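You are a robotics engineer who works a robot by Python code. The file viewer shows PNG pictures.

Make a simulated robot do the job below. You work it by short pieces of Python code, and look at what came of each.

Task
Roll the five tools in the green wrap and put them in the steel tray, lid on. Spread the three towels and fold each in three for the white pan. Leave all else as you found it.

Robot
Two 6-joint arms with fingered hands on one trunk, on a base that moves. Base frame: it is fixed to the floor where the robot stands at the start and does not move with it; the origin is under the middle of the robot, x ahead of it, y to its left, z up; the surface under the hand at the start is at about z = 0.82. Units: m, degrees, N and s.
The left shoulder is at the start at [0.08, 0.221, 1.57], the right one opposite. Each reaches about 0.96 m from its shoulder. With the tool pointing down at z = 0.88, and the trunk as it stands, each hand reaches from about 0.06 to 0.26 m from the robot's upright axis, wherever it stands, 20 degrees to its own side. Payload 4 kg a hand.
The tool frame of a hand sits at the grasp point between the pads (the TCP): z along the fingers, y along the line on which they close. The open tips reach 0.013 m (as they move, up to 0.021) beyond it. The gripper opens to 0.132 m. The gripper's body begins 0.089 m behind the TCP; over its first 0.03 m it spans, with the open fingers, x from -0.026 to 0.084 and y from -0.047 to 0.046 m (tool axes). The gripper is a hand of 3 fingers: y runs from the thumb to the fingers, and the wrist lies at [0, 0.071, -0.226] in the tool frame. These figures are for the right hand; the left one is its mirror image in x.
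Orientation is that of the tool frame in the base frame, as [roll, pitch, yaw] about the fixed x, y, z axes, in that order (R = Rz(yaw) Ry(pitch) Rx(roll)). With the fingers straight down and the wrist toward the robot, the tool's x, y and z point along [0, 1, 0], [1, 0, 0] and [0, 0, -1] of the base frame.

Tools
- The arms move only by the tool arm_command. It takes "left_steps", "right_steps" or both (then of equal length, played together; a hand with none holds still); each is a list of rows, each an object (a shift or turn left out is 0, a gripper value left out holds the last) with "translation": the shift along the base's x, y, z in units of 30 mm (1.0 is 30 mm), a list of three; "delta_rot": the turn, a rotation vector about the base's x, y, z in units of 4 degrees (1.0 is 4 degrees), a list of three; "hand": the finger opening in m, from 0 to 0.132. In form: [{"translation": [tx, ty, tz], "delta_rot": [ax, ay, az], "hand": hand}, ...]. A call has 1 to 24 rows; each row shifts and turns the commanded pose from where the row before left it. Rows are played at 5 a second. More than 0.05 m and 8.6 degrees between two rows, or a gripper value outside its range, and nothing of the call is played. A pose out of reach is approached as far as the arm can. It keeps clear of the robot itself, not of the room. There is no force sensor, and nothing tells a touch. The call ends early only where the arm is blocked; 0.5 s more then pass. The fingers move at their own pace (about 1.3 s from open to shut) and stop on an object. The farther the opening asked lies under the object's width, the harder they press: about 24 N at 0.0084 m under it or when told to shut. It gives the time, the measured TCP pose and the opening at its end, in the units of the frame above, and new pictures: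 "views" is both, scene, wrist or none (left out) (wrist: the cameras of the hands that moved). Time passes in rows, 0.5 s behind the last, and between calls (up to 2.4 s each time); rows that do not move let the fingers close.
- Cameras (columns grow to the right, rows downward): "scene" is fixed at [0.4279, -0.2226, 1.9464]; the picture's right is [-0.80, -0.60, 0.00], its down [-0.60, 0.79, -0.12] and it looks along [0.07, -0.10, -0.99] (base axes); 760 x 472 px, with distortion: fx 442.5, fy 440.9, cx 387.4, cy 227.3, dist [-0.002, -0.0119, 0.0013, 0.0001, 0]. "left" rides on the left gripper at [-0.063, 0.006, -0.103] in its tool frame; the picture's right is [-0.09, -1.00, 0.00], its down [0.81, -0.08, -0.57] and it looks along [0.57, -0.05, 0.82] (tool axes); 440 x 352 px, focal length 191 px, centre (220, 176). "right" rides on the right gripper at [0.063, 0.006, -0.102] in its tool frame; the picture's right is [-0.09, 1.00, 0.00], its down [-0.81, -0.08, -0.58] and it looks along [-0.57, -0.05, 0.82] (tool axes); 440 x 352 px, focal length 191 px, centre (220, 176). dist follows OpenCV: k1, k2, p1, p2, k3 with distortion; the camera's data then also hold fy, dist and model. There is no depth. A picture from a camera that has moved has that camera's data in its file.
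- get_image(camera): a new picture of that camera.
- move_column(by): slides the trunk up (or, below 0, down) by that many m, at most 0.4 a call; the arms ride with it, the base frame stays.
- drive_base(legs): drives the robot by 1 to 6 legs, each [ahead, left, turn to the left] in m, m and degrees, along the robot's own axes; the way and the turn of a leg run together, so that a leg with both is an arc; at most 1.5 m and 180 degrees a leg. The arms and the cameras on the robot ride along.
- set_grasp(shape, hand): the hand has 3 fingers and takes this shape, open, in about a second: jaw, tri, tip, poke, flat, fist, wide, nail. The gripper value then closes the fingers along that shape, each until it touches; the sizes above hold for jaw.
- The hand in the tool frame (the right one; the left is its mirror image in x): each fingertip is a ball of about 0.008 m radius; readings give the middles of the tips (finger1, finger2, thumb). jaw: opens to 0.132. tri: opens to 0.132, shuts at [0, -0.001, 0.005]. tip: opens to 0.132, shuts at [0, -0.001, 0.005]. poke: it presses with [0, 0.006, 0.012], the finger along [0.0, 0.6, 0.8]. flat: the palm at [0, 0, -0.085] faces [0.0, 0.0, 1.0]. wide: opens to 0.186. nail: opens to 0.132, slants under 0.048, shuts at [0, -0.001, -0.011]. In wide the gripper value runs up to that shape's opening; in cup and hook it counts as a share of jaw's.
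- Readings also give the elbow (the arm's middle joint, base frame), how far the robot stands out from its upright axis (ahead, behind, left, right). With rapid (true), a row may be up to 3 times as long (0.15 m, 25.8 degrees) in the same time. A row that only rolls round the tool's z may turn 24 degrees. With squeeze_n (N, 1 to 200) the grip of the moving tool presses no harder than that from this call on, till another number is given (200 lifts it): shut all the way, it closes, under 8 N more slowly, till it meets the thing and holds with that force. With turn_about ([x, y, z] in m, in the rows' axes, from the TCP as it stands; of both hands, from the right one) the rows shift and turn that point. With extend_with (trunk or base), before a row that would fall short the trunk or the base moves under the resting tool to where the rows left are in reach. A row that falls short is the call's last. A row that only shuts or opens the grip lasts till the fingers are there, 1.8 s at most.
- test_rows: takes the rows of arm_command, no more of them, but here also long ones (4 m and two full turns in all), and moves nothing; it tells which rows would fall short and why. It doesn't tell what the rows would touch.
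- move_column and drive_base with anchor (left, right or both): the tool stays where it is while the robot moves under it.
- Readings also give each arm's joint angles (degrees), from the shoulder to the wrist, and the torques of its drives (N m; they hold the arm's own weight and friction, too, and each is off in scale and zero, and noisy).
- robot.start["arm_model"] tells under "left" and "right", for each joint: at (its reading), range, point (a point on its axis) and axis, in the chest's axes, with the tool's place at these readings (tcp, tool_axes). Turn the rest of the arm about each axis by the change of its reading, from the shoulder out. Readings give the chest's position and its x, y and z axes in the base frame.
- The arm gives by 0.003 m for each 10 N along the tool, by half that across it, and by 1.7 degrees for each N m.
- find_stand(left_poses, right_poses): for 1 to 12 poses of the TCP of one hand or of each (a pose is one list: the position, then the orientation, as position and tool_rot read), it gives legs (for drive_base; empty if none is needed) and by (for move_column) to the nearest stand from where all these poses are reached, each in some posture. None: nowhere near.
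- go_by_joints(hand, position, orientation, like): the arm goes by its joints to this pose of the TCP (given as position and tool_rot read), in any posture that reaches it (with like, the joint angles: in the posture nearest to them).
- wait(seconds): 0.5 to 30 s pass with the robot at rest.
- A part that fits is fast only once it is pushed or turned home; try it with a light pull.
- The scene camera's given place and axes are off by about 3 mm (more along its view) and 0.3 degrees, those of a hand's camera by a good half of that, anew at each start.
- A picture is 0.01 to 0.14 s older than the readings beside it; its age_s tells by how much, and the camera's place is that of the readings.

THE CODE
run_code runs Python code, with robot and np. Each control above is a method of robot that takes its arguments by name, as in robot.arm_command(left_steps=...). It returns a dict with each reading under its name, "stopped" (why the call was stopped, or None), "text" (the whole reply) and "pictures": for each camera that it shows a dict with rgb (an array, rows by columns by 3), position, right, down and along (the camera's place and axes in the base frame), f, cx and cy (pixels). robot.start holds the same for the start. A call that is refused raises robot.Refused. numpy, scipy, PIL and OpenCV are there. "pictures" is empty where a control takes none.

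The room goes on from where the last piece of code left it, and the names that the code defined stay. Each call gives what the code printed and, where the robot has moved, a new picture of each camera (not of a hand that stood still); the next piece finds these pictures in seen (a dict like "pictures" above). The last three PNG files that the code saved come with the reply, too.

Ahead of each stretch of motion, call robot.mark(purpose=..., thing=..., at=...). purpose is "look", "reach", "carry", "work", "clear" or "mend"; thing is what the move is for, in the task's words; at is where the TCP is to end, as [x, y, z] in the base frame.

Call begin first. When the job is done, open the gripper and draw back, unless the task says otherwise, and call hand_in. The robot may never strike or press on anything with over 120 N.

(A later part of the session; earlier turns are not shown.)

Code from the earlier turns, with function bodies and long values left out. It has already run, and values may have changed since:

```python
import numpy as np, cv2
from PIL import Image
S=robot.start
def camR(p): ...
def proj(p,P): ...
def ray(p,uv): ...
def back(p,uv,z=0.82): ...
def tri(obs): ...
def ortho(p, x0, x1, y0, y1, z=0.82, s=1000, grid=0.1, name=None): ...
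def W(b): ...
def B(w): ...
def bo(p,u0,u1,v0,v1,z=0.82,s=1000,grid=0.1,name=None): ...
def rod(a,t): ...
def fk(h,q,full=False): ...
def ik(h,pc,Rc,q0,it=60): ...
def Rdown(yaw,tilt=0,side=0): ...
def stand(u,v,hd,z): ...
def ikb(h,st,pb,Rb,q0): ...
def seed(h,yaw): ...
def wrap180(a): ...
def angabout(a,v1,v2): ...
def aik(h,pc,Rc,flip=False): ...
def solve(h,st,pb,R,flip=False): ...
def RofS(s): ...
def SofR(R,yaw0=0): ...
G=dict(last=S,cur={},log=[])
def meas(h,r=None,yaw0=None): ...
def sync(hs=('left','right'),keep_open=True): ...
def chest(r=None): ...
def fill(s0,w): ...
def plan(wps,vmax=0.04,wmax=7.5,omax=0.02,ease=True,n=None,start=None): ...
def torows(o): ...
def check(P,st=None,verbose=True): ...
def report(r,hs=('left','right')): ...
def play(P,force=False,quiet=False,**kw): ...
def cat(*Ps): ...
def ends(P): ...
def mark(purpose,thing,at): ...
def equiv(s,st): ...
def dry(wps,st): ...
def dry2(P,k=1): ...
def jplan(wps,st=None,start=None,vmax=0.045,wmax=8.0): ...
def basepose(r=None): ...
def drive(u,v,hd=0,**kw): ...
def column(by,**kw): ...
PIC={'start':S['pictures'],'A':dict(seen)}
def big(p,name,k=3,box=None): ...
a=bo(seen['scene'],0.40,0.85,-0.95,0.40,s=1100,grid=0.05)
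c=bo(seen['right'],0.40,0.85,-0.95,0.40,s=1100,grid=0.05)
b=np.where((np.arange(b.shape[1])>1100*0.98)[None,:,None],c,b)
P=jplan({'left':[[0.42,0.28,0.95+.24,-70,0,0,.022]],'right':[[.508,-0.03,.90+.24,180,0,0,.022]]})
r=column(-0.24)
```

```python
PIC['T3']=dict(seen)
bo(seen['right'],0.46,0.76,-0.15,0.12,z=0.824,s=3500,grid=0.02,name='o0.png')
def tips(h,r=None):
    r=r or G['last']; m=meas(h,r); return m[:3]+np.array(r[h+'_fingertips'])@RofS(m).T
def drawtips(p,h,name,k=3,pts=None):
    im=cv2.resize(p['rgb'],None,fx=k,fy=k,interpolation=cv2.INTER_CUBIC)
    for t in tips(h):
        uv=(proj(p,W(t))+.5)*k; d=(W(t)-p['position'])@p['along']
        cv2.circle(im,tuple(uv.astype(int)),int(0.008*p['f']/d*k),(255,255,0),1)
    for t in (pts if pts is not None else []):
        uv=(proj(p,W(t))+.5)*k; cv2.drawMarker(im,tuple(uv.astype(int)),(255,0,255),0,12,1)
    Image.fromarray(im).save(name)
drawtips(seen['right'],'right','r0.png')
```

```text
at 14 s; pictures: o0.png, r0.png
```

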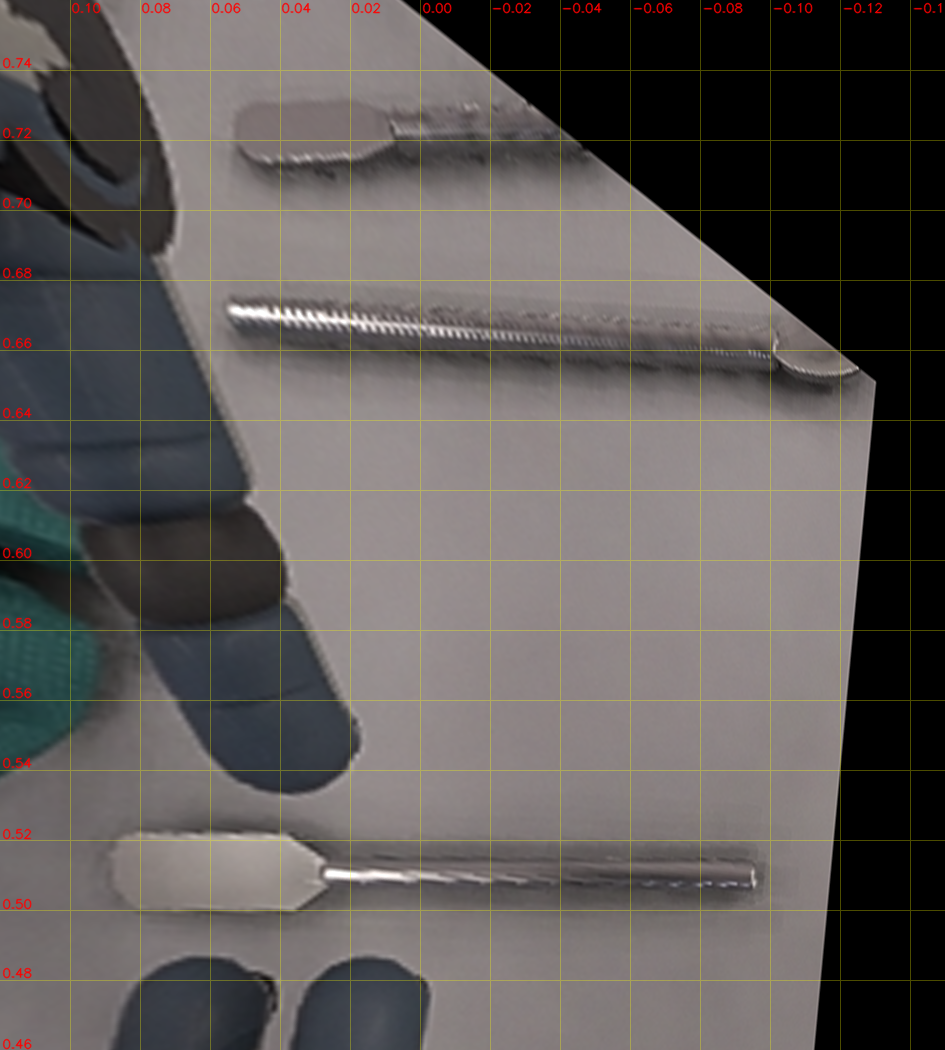

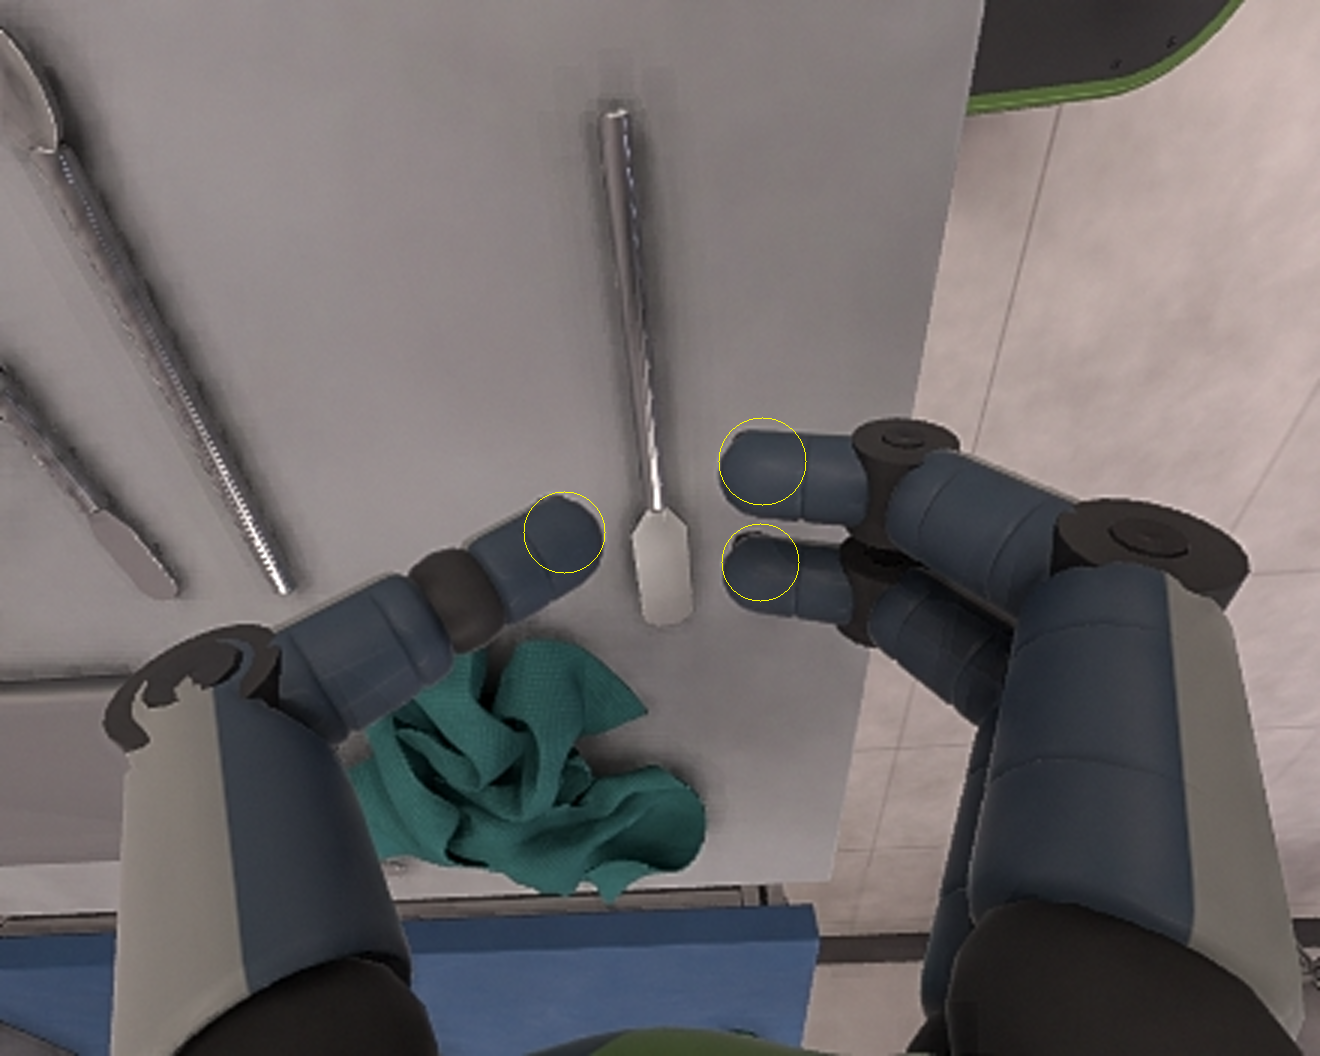

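```python
mark('reach','tool (wide spatula)',[0.5105,-0.02,0.817])
P=plan({'right':[dict(u=0.5105,v=-0.02,z=0.845,yaw=180,tilt=0,side=0,o=0.022),dict(z=0.817)]},vmax=[0.03,0.012])
r=play(P)
print(r['right_fingertips'],np.round(tips('right'),4),r['right_joint torques'])
```

```text
right rows 6 margin 20 at 0 max joint step 5 end q [-67, 28, 73, -36, -84, -114]
right [0.5118, -0.0203, 0.8168] [180.0, -0.1, -0.2] open 0.0228 err mm [1.3, -0.3, -0.2] [-0.0, -0.1, -0.2]
t 16.0 chest [0.146, -0.309, 1.332] stopped: None
[[0.0117, 0.0191, -0.0119], [-0.0122, 0.0191, -0.0108], [-0.0003, -0.0192, -0.012]] [[ 0.4927 -0.0321  0.8287]
 [ 0.4927 -0.0082  0.8277]
 [ 0.531  -0.0201  0.8288]] [-1.72, 13.06, -1.05, 6.27, -0.38, 0.22, -0.09]
at 16 s; pictures: scene, right
```

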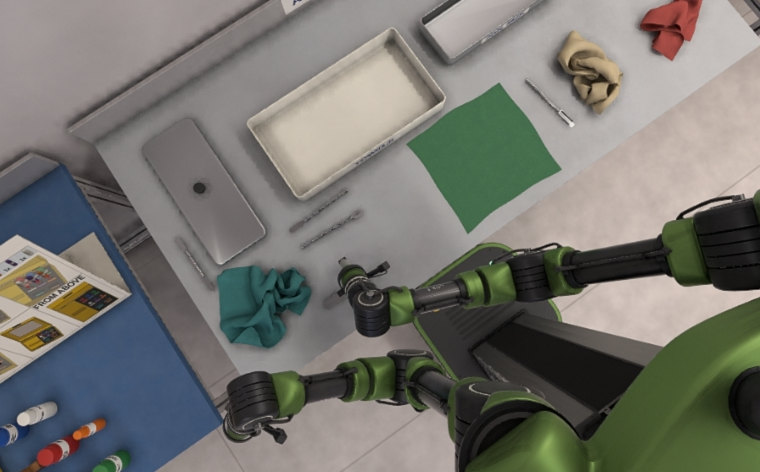

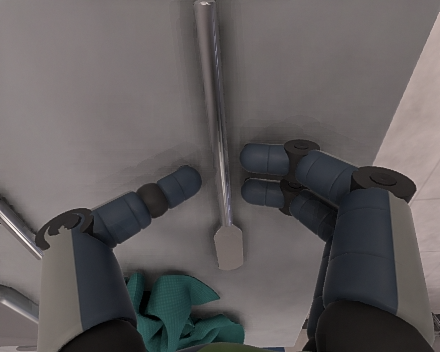

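```python
p1=PIC['T3']['right'];p2=seen['right']
big(p1,'r0.png',6,(150,140,300,300));big(p2,'r1.png',6,(150,140,300,330))
for a,b in [((218.5,170),(227.5,224.5)),((221,208),(231,270)),((215.5,237.5),(220,298))]:
    X,e=tri([(p1,a),(p2,b)]);print(np.round(B(X),4),e)
```

```text
[0.5102 0.0273 0.8251] [array([ 0.4, -0.1]), array([-0.7,  0.1])]
[0.5118 0.0837 0.8286] [array([ 0.9, -0.1]), array([-1.3,  0.2])]
[0.5269 0.1495 0.8237] [array([ 0.2, -0. ]), array([-0.3,  0. ])]
at 16 s; pictures: r0.png, r1.png
```

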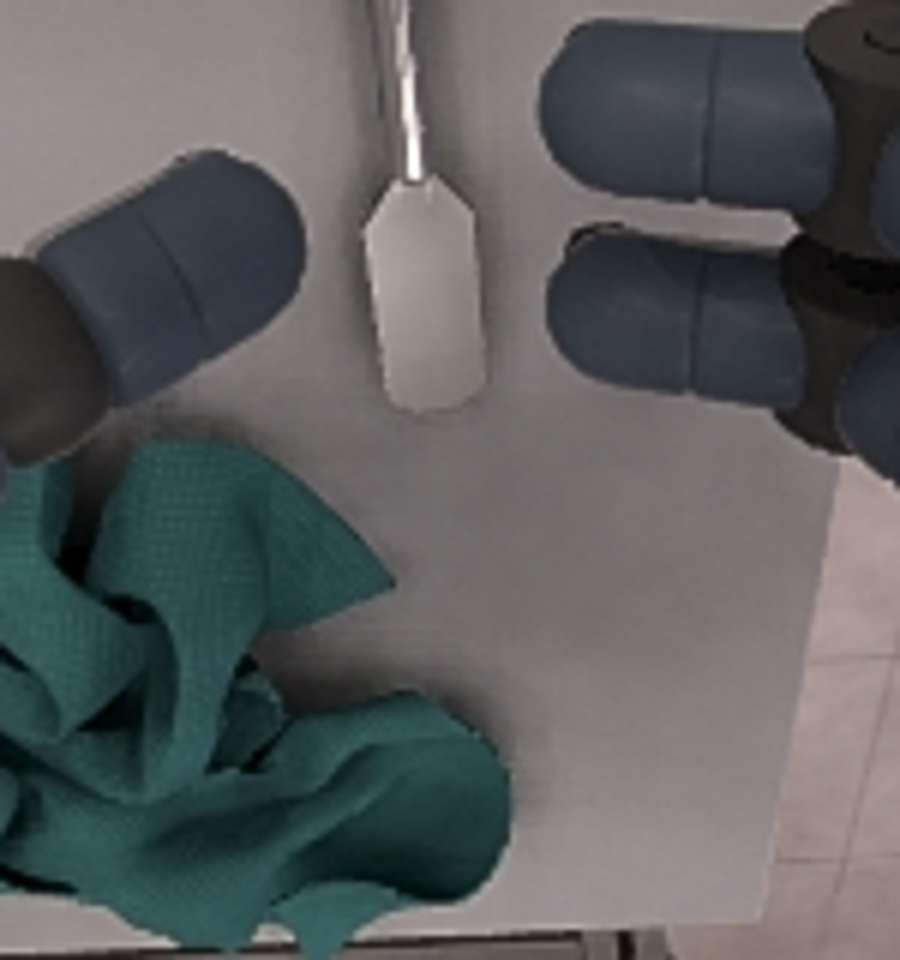

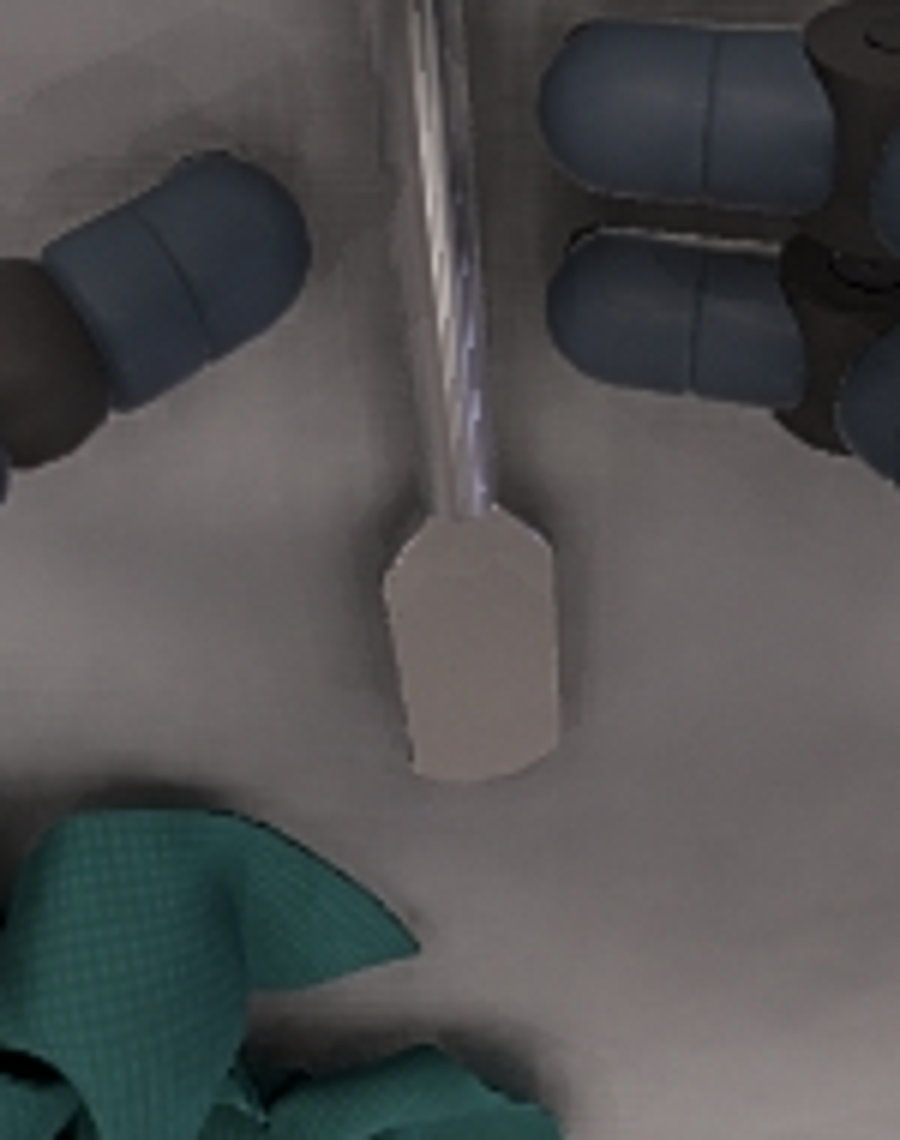

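```python
def rowsP(h_states):
    """explicit rows: {hand:[waypoint per row]}"""
    out={}
    for h,ws in h_states.items():
        k=[G['cur'][h].copy()]
        for w in ws:k.append(fill(k[-1],w))
        out[h]=np.array(k)
    return out
r=play(rowsP({'right':[dict(dz=-0.001),dict(o=0.0),{}]}),squeeze_n=5)
print(r['right_fingertips'],r['right_joint torques'])
mark('carry','tool (wide spatula)',[0.535,-0.48,0.83])
r=play(rowsP({'right':[dict(dz=0.008)]*3+[dict(dz=0.016)]}))
print(r['right_fingertips'],r['right_joint torques'])
```

```text
right rows 3 margin 31 at 0 max joint step 0 end q [-67, 28, 72, -36, -84, -114]
right [0.512, -0.0204, 0.8165] [180.1, 0.0, -0.2] open 0.0066 err mm [1.5, -0.4, 0.5] [0.1, 0.0, -0.2]
t 17.4 chest [0.146, -0.309, 1.332] stopped: None
[[0.0117, 0.0089, -0.0117], [-0.0121, 0.0087, -0.0118], [0.0002, -0.0116, -0.0132]] [-1.76, 11.83, -1.43, 6.36, -0.19, -0.1, -0.17]
right rows 4 margin 26 at 4 max joint step 2 end q [-66, 29, 78, -36, -89, -118]
right [0.5114, -0.0226, 0.8559] [180.0, -0.1, -0.2] open 0.0000 err mm [0.9, -2.6, -0.1] [-0.0, -0.1, -0.2]
t 18.9 chest [0.146, -0.309, 1.332] stopped: None
[[0.0124, 0.0041, -0.011], [-0.0122, 0.0046, -0.0111], [0.0001, -0.0054, -0.014]] [-1.86, 13.93, -1.52, 7.32, -0.43, 0.03, -0.07]
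at 19 s; pictures: scene, right
```

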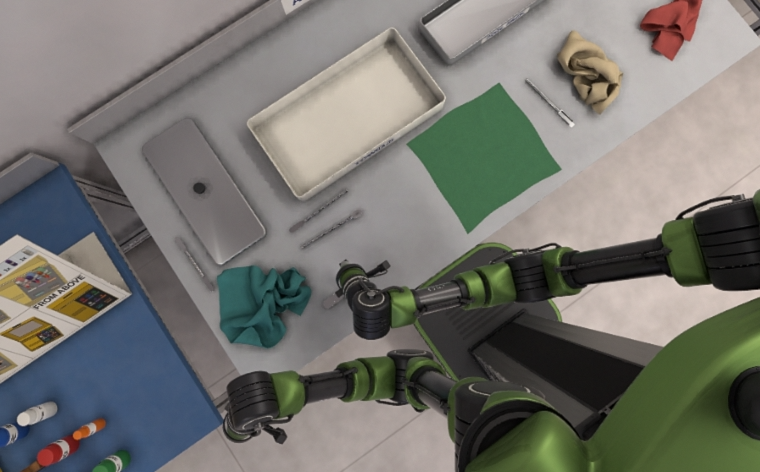

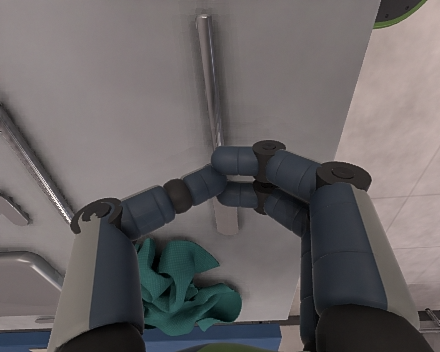

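```python
PIC['T3b']=dict(seen)
bo(seen['right'],0.46,0.56,-0.15,0.12,z=0.824,s=3500,grid=0.01,name='o0.png')
mark('mend','tool (wide spatula)',[0.5105,-0.022,0.8125])
r=play(rowsP({'right':[dict(o=0.02,u=0.510),dict(z=0.845),dict(z=0.83),dict(z=0.819),dict(z=0.8125)]}),squeeze_n=5)
print(r['right_fingertips'],np.round(tips('right'),4),r['right_joint torques'])
```

```text
right rows 5 margin 26 at 1 max joint step 2 end q [-67, 28, 72, -36, -83, -114]
right [0.5114, -0.0188, 0.8168] [180.1, 0.2, -0.2] open 0.0211 err mm [1.4, 1.2, 4.3] [0.1, 0.2, -0.2]
t 21.8 chest [0.146, -0.31, 1.331] stopped: None
[[0.012, 0.0167, -0.0118], [-0.0126, 0.0181, -0.0108], [0.0002, -0.0191, -0.0126]] [[ 0.4947 -0.0309  0.8285]
 [ 0.4933 -0.0062  0.8276]
 [ 0.5305 -0.019   0.8295]] [-3.42, 10.77, -1.73, 4.05, 0.27, 0.12, 0.05]
at 22 s; pictures: scene, right, o0.png
```

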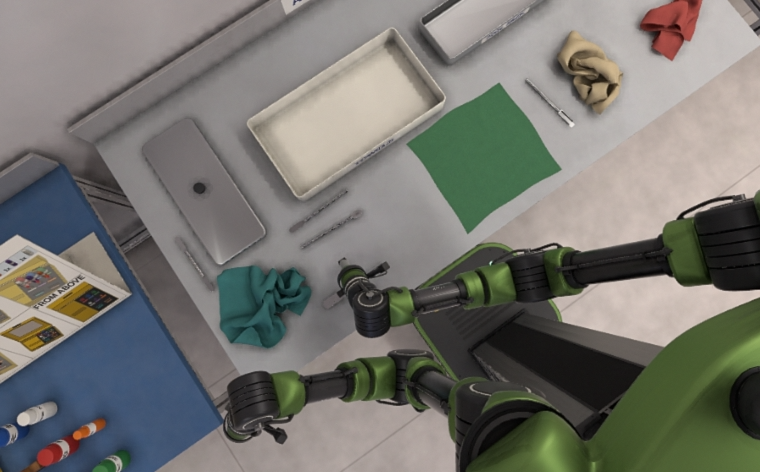

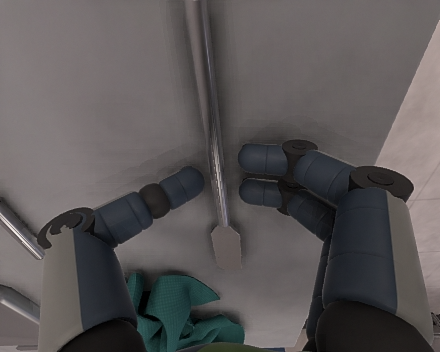

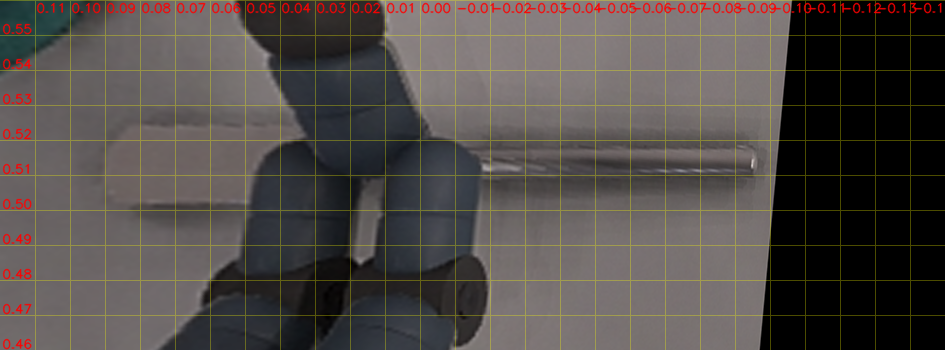

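```python
r=play(rowsP({'right':[dict(o=0.0),{},{}]}),squeeze_n=5)
print(r['right_fingertips'],np.round(tips('right'),4),r['right_joint torques'])
big(robot.get_image(camera='right')['pictures']['right'],'r0.png',6,(130,110,320,280))
```

```text
right rows 3 margin 32 at 0 max joint step 0 end q [-67, 28, 72, -36, -83, -114]
right [0.511, -0.0187, 0.8172] [180.2, 0.1, -0.2] open 0.0053 err mm [1.0, 1.3, 4.7] [0.2, 0.1, -0.2]
t 23.1 chest [0.146, -0.31, 1.33] stopped: None
[[0.0123, 0.0082, -0.0112], [-0.0125, 0.009, -0.0119], [-0.0001, -0.0118, -0.0133]] [[ 0.5028 -0.0311  0.8283]
 [ 0.5019 -0.0063  0.8291]
 [ 0.5228 -0.0186  0.8305]] [-2.31, 10.32, -1.86, 3.82, 0.22, -0.32, -0.03]
at 23 s; pictures: scene, right, r0.png
```

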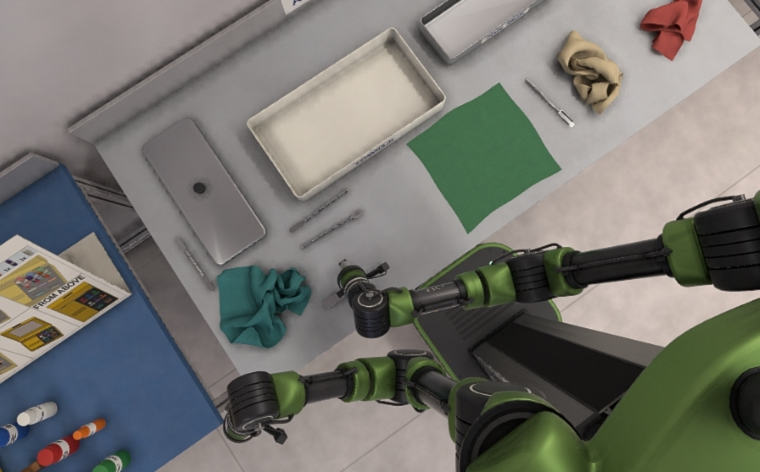

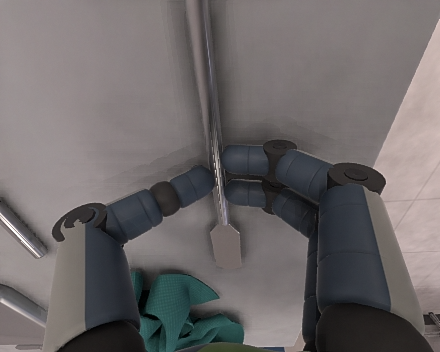

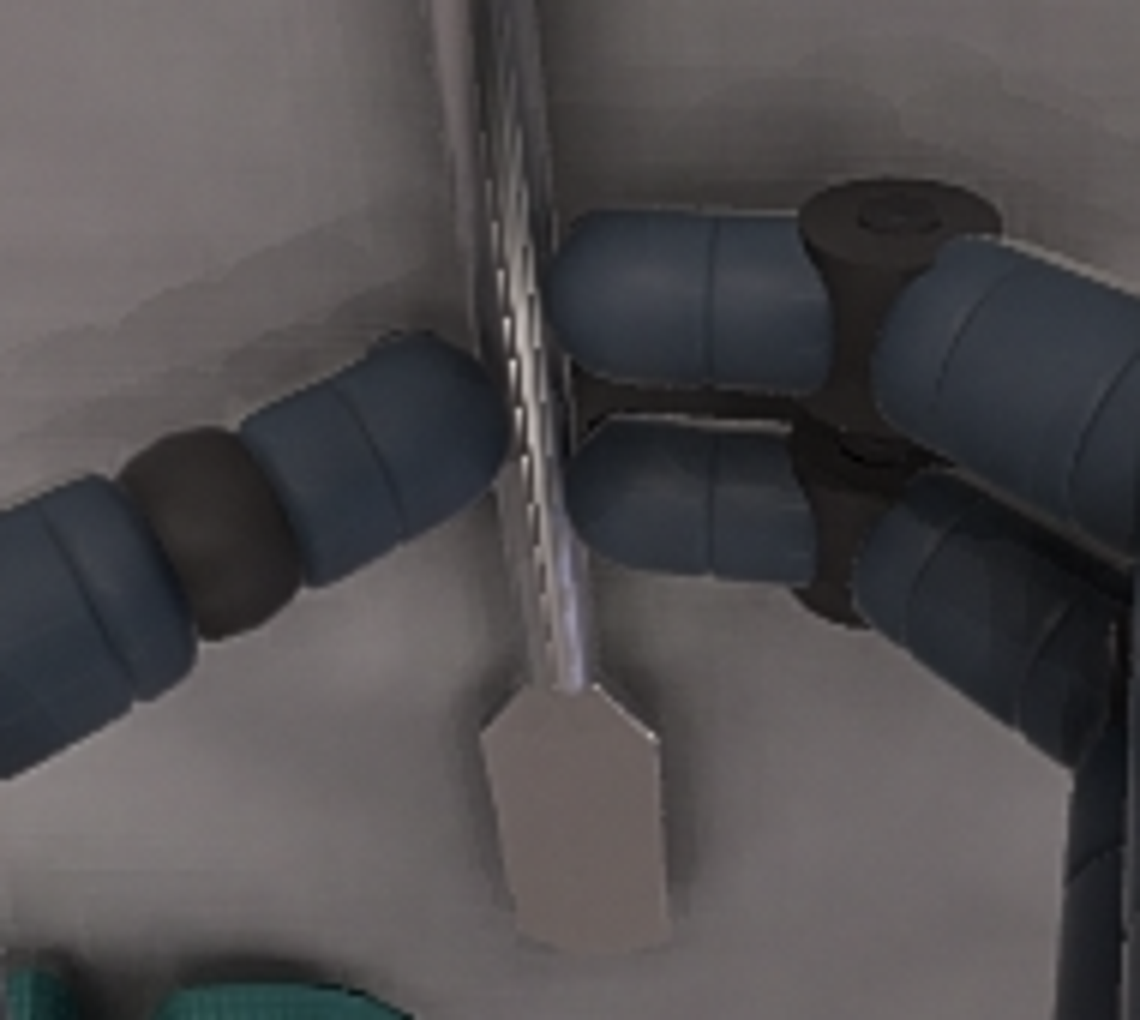

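```python
mark('carry','tool (wide spatula)',[0.535,-0.48,0.83])
r=play(rowsP({'right':[dict(dz=0.005)]*2+[dict(dz=0.008)]*2}))
print(r['right_fingertips'],r['right_joint torques'])
big(robot.get_image(camera='right')['pictures']['right'],'r0.png',6,(130,110,320,280))
```

```text
right rows 4 margin 28 at 4 max joint step 1 end q [-67, 28, 76, -36, -87, -116]
right [0.5107, -0.0199, 0.8387] [180.0, -0.2, -0.1] open 0.0001 err mm [0.7, 0.1, 0.2] [-0.0, -0.2, -0.1]
t 24.6 chest [0.147, -0.31, 1.33] stopped: None
[[0.012, 0.0056, -0.012], [-0.0127, 0.0044, -0.0109], [0.0004, -0.0073, -0.0117]] [-1.91, 14.09, -1.16, 7.33, -0.36, 0.06, -0.18]
at 25 s; pictures: scene, right, r0.png
```

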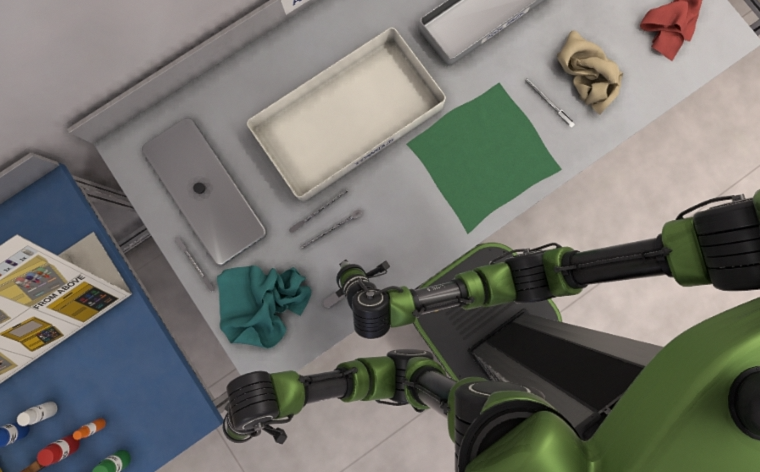

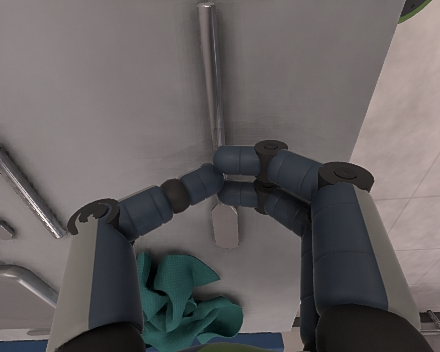

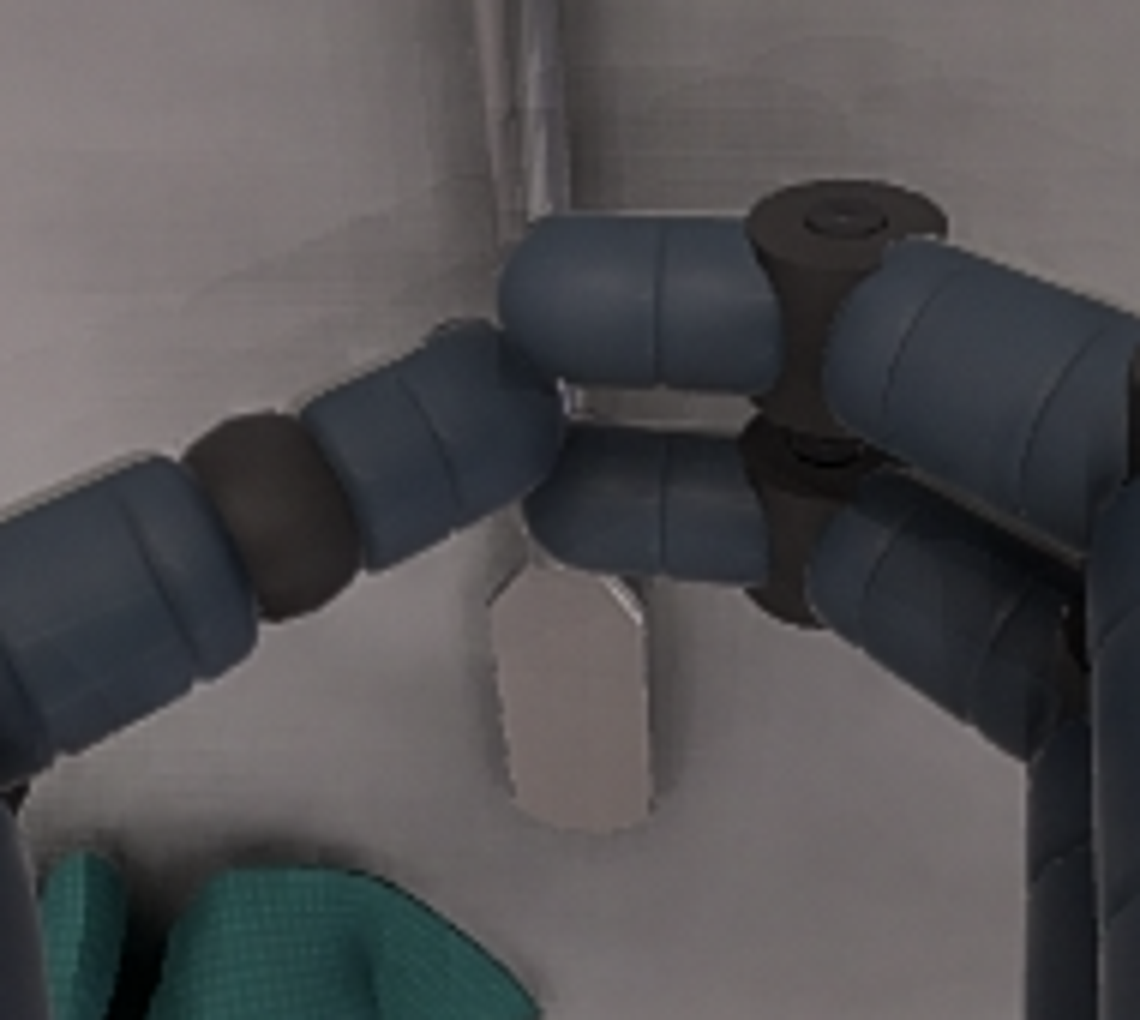

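```python
bo(seen['right'],0.48,0.55,-0.12,0.10,z=0.824,s=4500,grid=0.01,name='o0.png')
mark('mend','tool (wide spatula)',[0.5105,-0.022,0.833])
play(rowsP({'right':[dict(z=0.862)]}),quiet=True)
G['last']=robot.set_grasp(shape='jaw',hand='right'); G['cur']['right'][6]=0.132
r=play(rowsP({'right':[dict(o=0.09),dict(o=0.06),dict(o=0.035,z=0.856),dict(o=0.022,z=0.85),dict(z=0.845),dict(z=0.84)]}),squeeze_n=10)
print(r['right_fingertips'],np.round(tips('right'),4),r['right_joint torques'])
big(robot.get_image(camera='right')['pictures']['right'],'r0.png',6,(130,110,320,280))
```

```text
right rows 6 margin 25 at 0 max joint step 1 end q [-67, 28, 76, -36, -87, -117]
right [0.5109, -0.0196, 0.8385] [180.0, -0.2, 0.0] open 0.0231 err mm [0.9, 0.4, -1.5] [-0.0, -0.2, 0.0]
t 29.7 chest [0.147, -0.31, 1.33] stopped: None
[[0.0123, 0.0204, 0.0048], [-0.0122, 0.0204, 0.005], [-0.0002, -0.02, 0.0046]] [[ 0.4904 -0.0319  0.8338]
 [ 0.4904 -0.0074  0.8336]
 [ 0.5308 -0.0194  0.8338]] [-1.11, 13.46, -1.13, 7.06, -0.44, 0.35, -0.15]
at 30 s; pictures: scene, right, o0.png, r0.png
```

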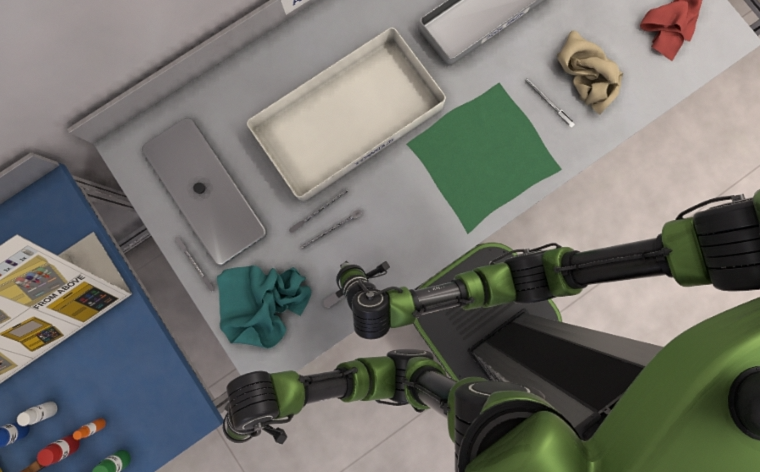

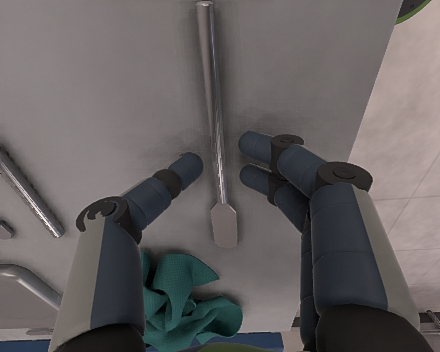

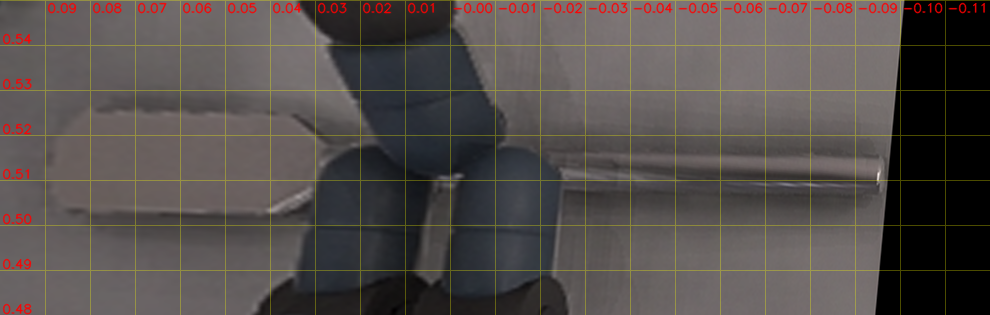

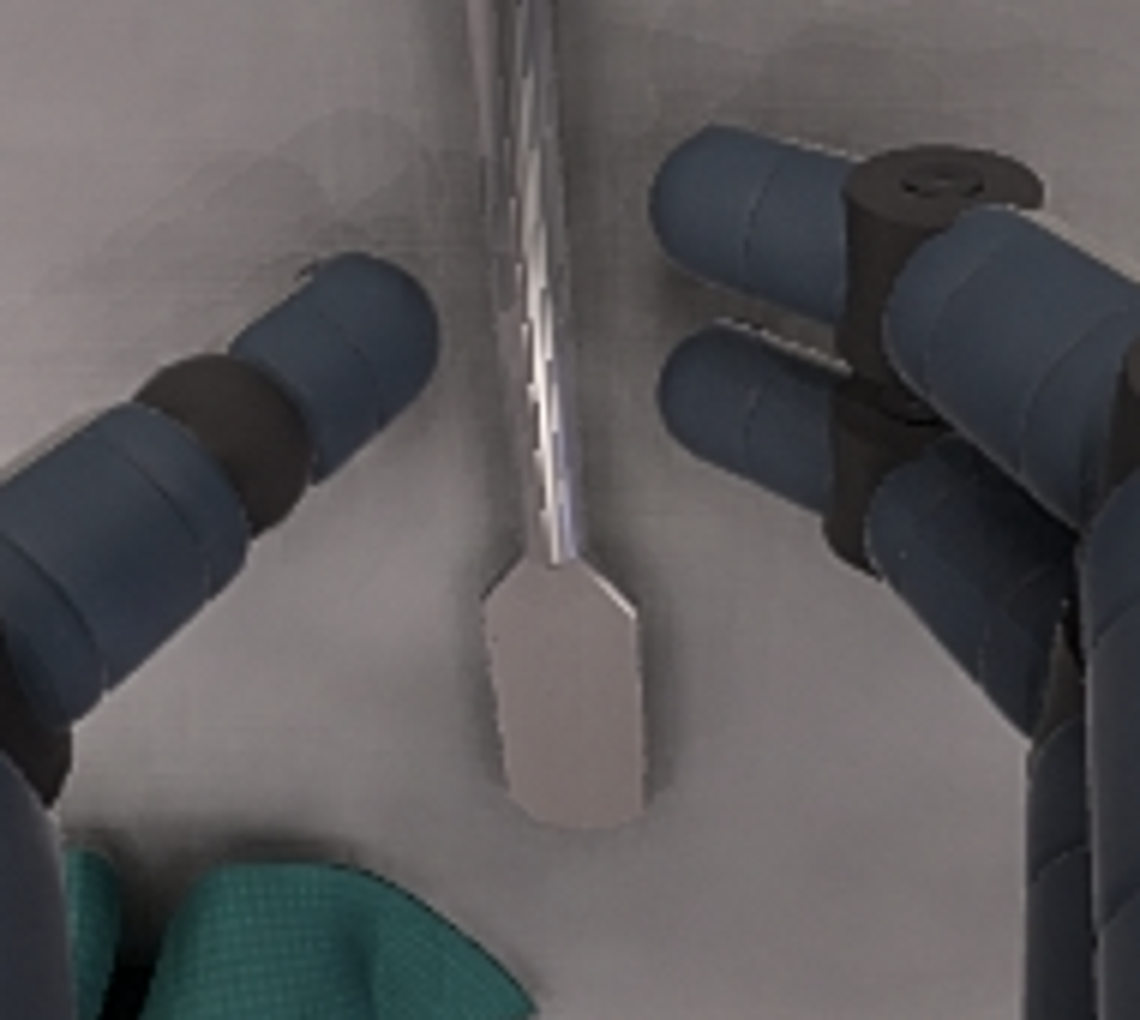

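```python
r=play(rowsP({'right':[dict(z=0.832,u=0.511),{},dict(o=0.0),{}]}),squeeze_n=10)
print(r['right_fingertips'],np.round(tips('right'),4),r['right_joint torques'])
mark('carry','tool (wide spatula)',[0.535,-0.48,0.84])
r=play(rowsP({'right':[dict(dz=0.005)]+[dict(dz=0.008)]*2}))
print(r['right_fingertips'],r['right_joint torques'])
big(robot.get_image(camera='right')['pictures']['right'],'r0.png',6,(130,110,320,280))
```

```text
right rows 4 margin 28 at 0 max joint step 1 end q [-67, 28, 75, -36, -86, -116]
right [0.5126, -0.0183, 0.8349] [180.1, 0.2, -0.3] open 0.0034 err mm [1.6, 1.7, 2.9] [0.1, 0.2, -0.3]
t 31.4 chest [0.147, -0.31, 1.33] stopped: None
[[0.0127, 0.0104, 0.0056], [-0.0125, 0.0095, 0.0051], [0.0, -0.0121, 0.0042]] [[ 0.5023 -0.031   0.8292]
 [ 0.5031 -0.0058  0.8298]
 [ 0.5247 -0.0182  0.8307]] [-1.98, 10.37, -1.44, 4.94, 0.08, -0.33, -0.13]
right rows 3 margin 27 at 3 max joint step 1 end q [-66, 29, 77, -36, -88, -118]
right [0.512, -0.0206, 0.8532] [179.9, -0.1, 0.0] open 0.0000 err mm [1.0, -0.6, 0.2] [-0.1, -0.1, 0.0]
t 32.7 chest [0.147, -0.309, 1.33] stopped: None
[[0.0124, 0.0047, 0.0057], [-0.0114, 0.0049, 0.0055], [0.0008, -0.006, 0.0044]] [-2.83, 13.54, -1.92, 7.7, -0.46, 0.11, -0.16]
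at 33 s; pictures: scene, right, r0.png
```

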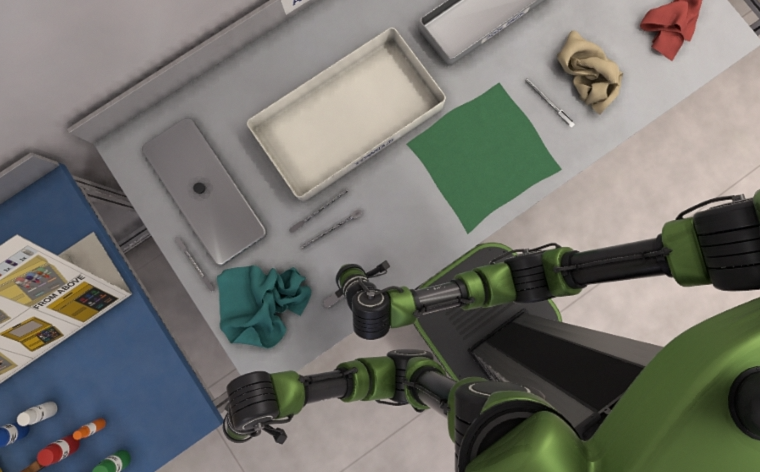

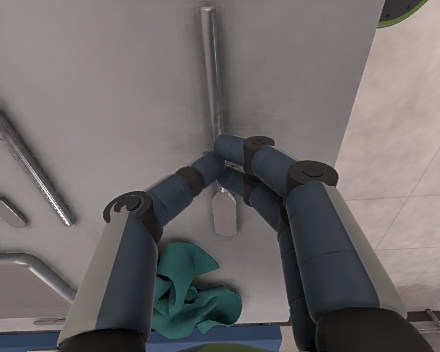

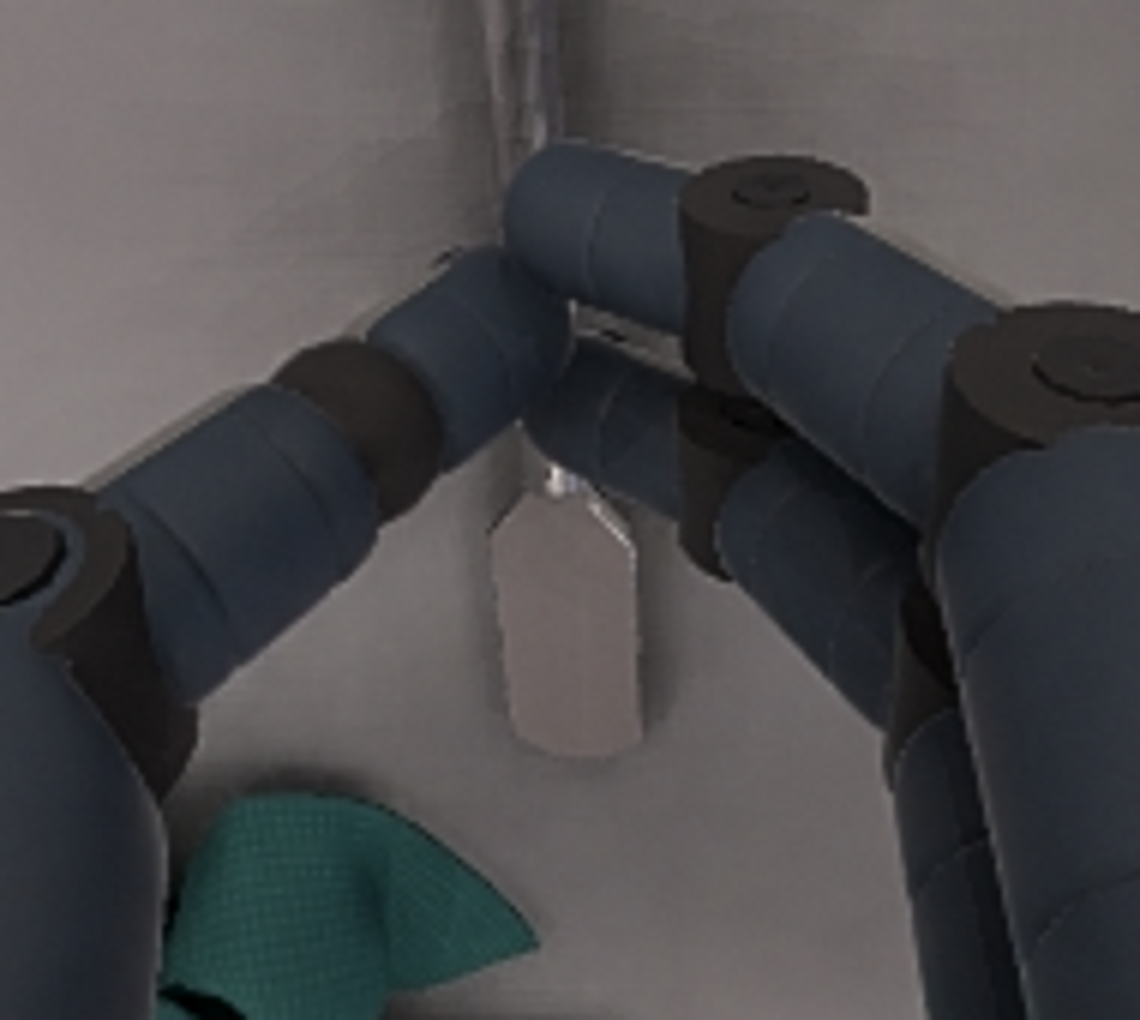

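```python
def rd(h='right'):
    r=G['last']; m=meas(h); t=tips(h)
    print(h,'t',r['time_s'],'tcp',np.round(m[:3],4),'err',np.round((m[:3]-G['cur'][h][:3])*1000,1),'open',r[h+'_opening'],'tips z',np.round(t[:,2],4),'y',[x[1] for x in r[h+'_fingertips']],'tq',r[h+'_joint torques'][1],r[h+'_joint torques'][3])
mark('mend','tool (wide spatula)',[0.511,-0.009,0.833])
play(rowsP({'right':[dict(o=0.018,v=-0.013),dict(z=0.845,v=-0.009),dict(z=0.835),dict(z=0.830)]}),quiet=True);rd()
play(rowsP({'right':[dict(o=0.0),{}]}),quiet=True,squeeze_n=3);rd()
play(rowsP({'right':[dict(dz=0.005),dict(dz=0.006)]}),quiet=True);rd()
big(robot.get_image(camera='right')['pictures']['right'],'r0.png',6,(130,110,320,280))
```

```text
right t 34.4 tcp [ 0.5136 -0.0086  0.8338] err [2.6 0.4 3.8] open 0.0197 tips z [0.829  0.8293 0.83  ] y [0.0171, 0.0164, -0.0185] tq 10.75 4.64
right t 35.5 tcp [ 0.5149 -0.008   0.8349] err [3.9 1.  4.9] open 0.0035 tips z [0.8292 0.8295 0.8308] y [0.0099, 0.0101, -0.0116] tq 10.36 3.14
right t 36.6 tcp [ 0.5125 -0.0096  0.8399] err [ 1.5 -0.6 -1.1] open 0.0026 tips z [0.8345 0.8357 0.8368] y [0.0081, 0.0063, -0.0085] tq 14.61 7.17
at 37 s; pictures: scene, right, r0.png
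```

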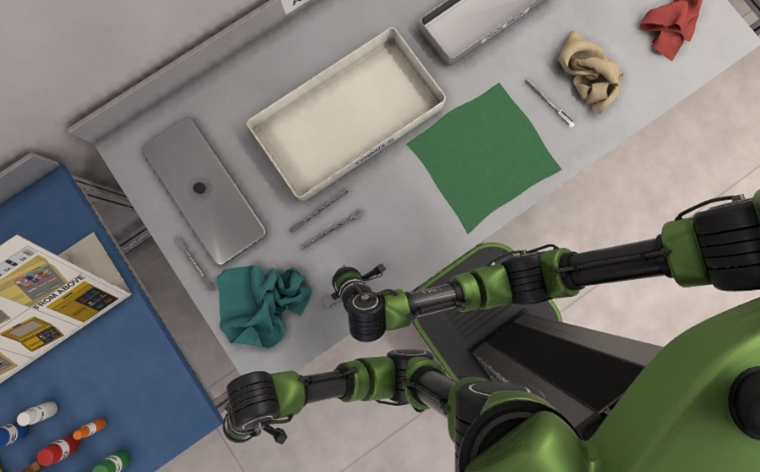

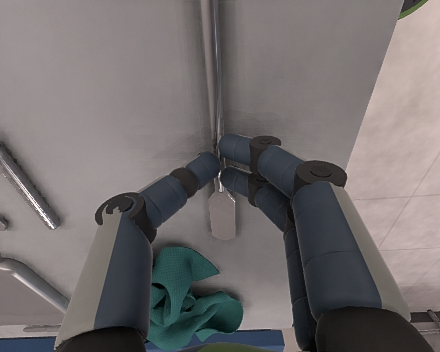

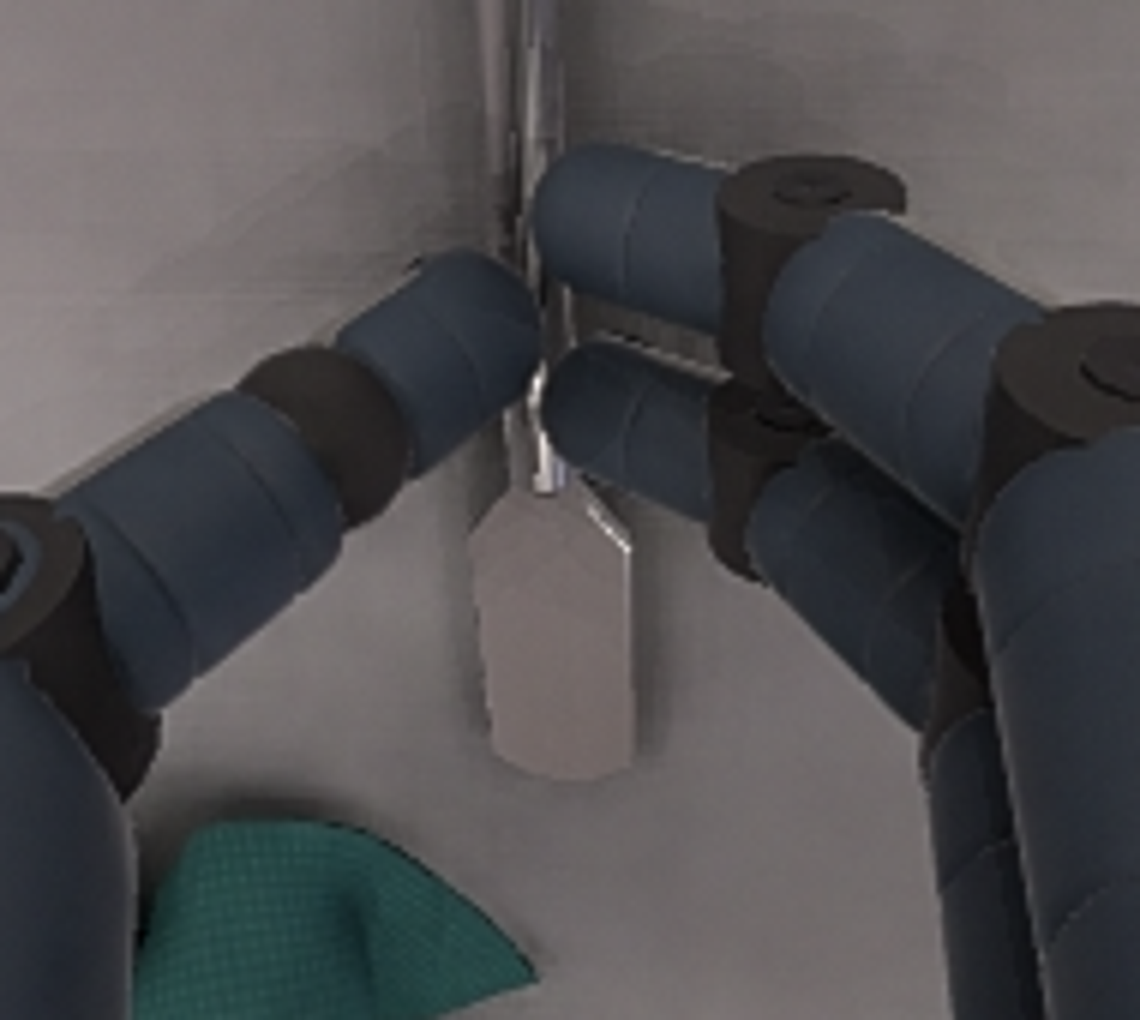

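```python
def edgefit(p,v0,v1,u0=0.39,u1=0.44,z=0.8205,s=4000):
    im=bo(p,u0,u1,v0,v1,z=z,s=s,grid=0).astype(float); g=cv2.GaussianBlur(im,(0,0),1.5)
    d=np.linalg.norm(np.gradient(g,axis=0),axis=2); ok=im.sum(2).min(0)>0
    vs=v1-np.arange(im.shape[1])/s; us=u1-d.argmax(0)/s
    return [(round(vs[i],3),round(us[i],4)) for i in range(0,len(vs),int(s*0.015)) if ok[i]]
print([tuple(map(float,x)) for x in edgefit(PIC['T3']['right'],-0.12,0.02)])
print([tuple(map(float,x)) for x in edgefit(PIC['T3b']['right'],-0.10,0.02)])
print([tuple(map(float,x)) for x in edgefit(seen['right'],-0.10,0.02)])
for v in (-0.012,-0.06,-0.12,-0.2):
    P=plan({'right':[dict(u=0.45,v=v,z=0.835),dict(u=0.418,z=0.831,tilt=17),dict(z=0.86),dict(u=0.5,v=-0.3),dict(u=0.535,v=-0.475,z=0.84)]})
    print(v);check(P);print(dry2(P))
```

```text
[(0.02, 0.4328), (0.005, 0.406), (-0.01, 0.4182), (-0.025, 0.4185), (-0.04, 0.4182), (-0.055, 0.4182), (-0.07, 0.393), (-0.085, 0.3942), (-0.1, 0.4178)]
[(0.02, 0.431), (0.005, 0.419), (-0.01, 0.4188), (-0.025, 0.4188), (-0.04, 0.4185), (-0.055, 0.4185), (-0.07, 0.4185), (-0.085, 0.4182)]
[(0.02, 0.4165), (0.005, 0.4185), (-0.01, 0.4185), (-0.025, 0.4182), (-0.04, 0.4182), (-0.055, 0.418)]
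-0.012
right rows 22 margin 12 at 21 max joint step 9 end q [-16, -30, 134, -18, -50, -159]
right hand would fall short: row 4, 5 (row 4: the arm would meet the other arm; short by 0.014 m and 8.0 degrees; another posture of the arm reaches the last pose; with extend_with the robot looks for a place from which the rows are in reach)
-0.06
right rows 19 margin 13 at 18 max joint step 10 end q [-16, -30, 134, -18, -50, -159]
right hand would fall short: row 4, 5, 6 (row 4: the arm would meet the other arm; short by 0.009 m and 4.0 degrees; another posture of the arm reaches the last pose; with extend_with the robot looks for a place from which the rows are in reach)
-0.12
right rows 21 margin 13 at 20 max joint step 10 end q [-16, -30, 134, -18, -50, -159]
every row is in reach
-0.2
right rows 20 margin 13 at 20 max joint step 11 end q [-16, -30, 134, -18, -50, -159]
every row is in reach
at 37 s; pictures: scene
```

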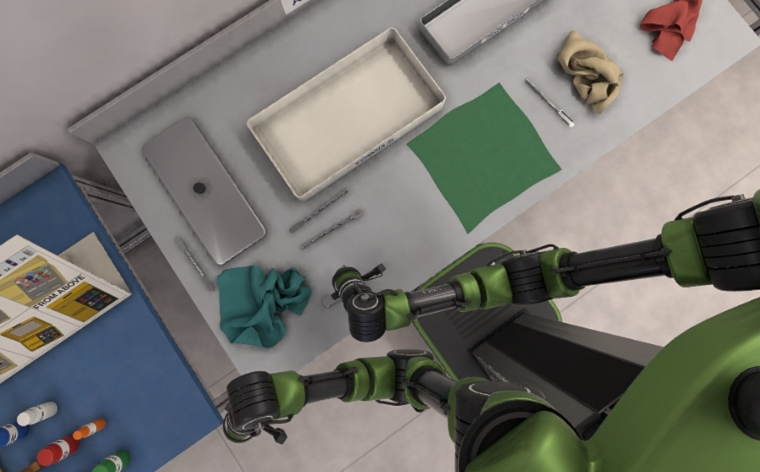

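```python
mark('work','tool (wide spatula)',[0.448,-0.125,0.835])
play(rowsP({'right':[dict(o=0.016,v=-0.015),dict(z=0.834),dict(o=0.0),{}]}),quiet=True,squeeze_n=4);rd()
play(plan({'right':[dict(u=0.448,v=-0.125)]},vmax=0.02),quiet=True);rd()
pp=robot.get_image(camera='right')['pictures']['right']
bo(pp,0.39,0.50,-0.23,0.0,z=0.8245,s=4500,grid=0.01,name='o0.png')
print([tuple(map(float,x)) for x in edgefit(pp,-0.19,-0.1,u1=0.43)])
```

```text
right t 38.5 tcp [ 0.5121 -0.0139  0.8345] err [1.1 1.1 0.5] open 0.0047 tips z [0.8291 0.8295 0.8303] y [0.0104, 0.0078, -0.0128] tq 12.72 5.51
right t 40.7 tcp [ 0.4496 -0.125   0.8343] err [1.6 0.  0.3] open 0.0034 tips z [0.8293 0.8292 0.8301] y [0.008, 0.0078, -0.0119] tq 7.18 5.6
[(-0.1, 0.4172), (-0.115, 0.3912), (-0.13, 0.4082), (-0.145, 0.4182), (-0.16, 0.4185), (-0.175, 0.418)]
at 41 s; pictures: scene, right, o0.png
```

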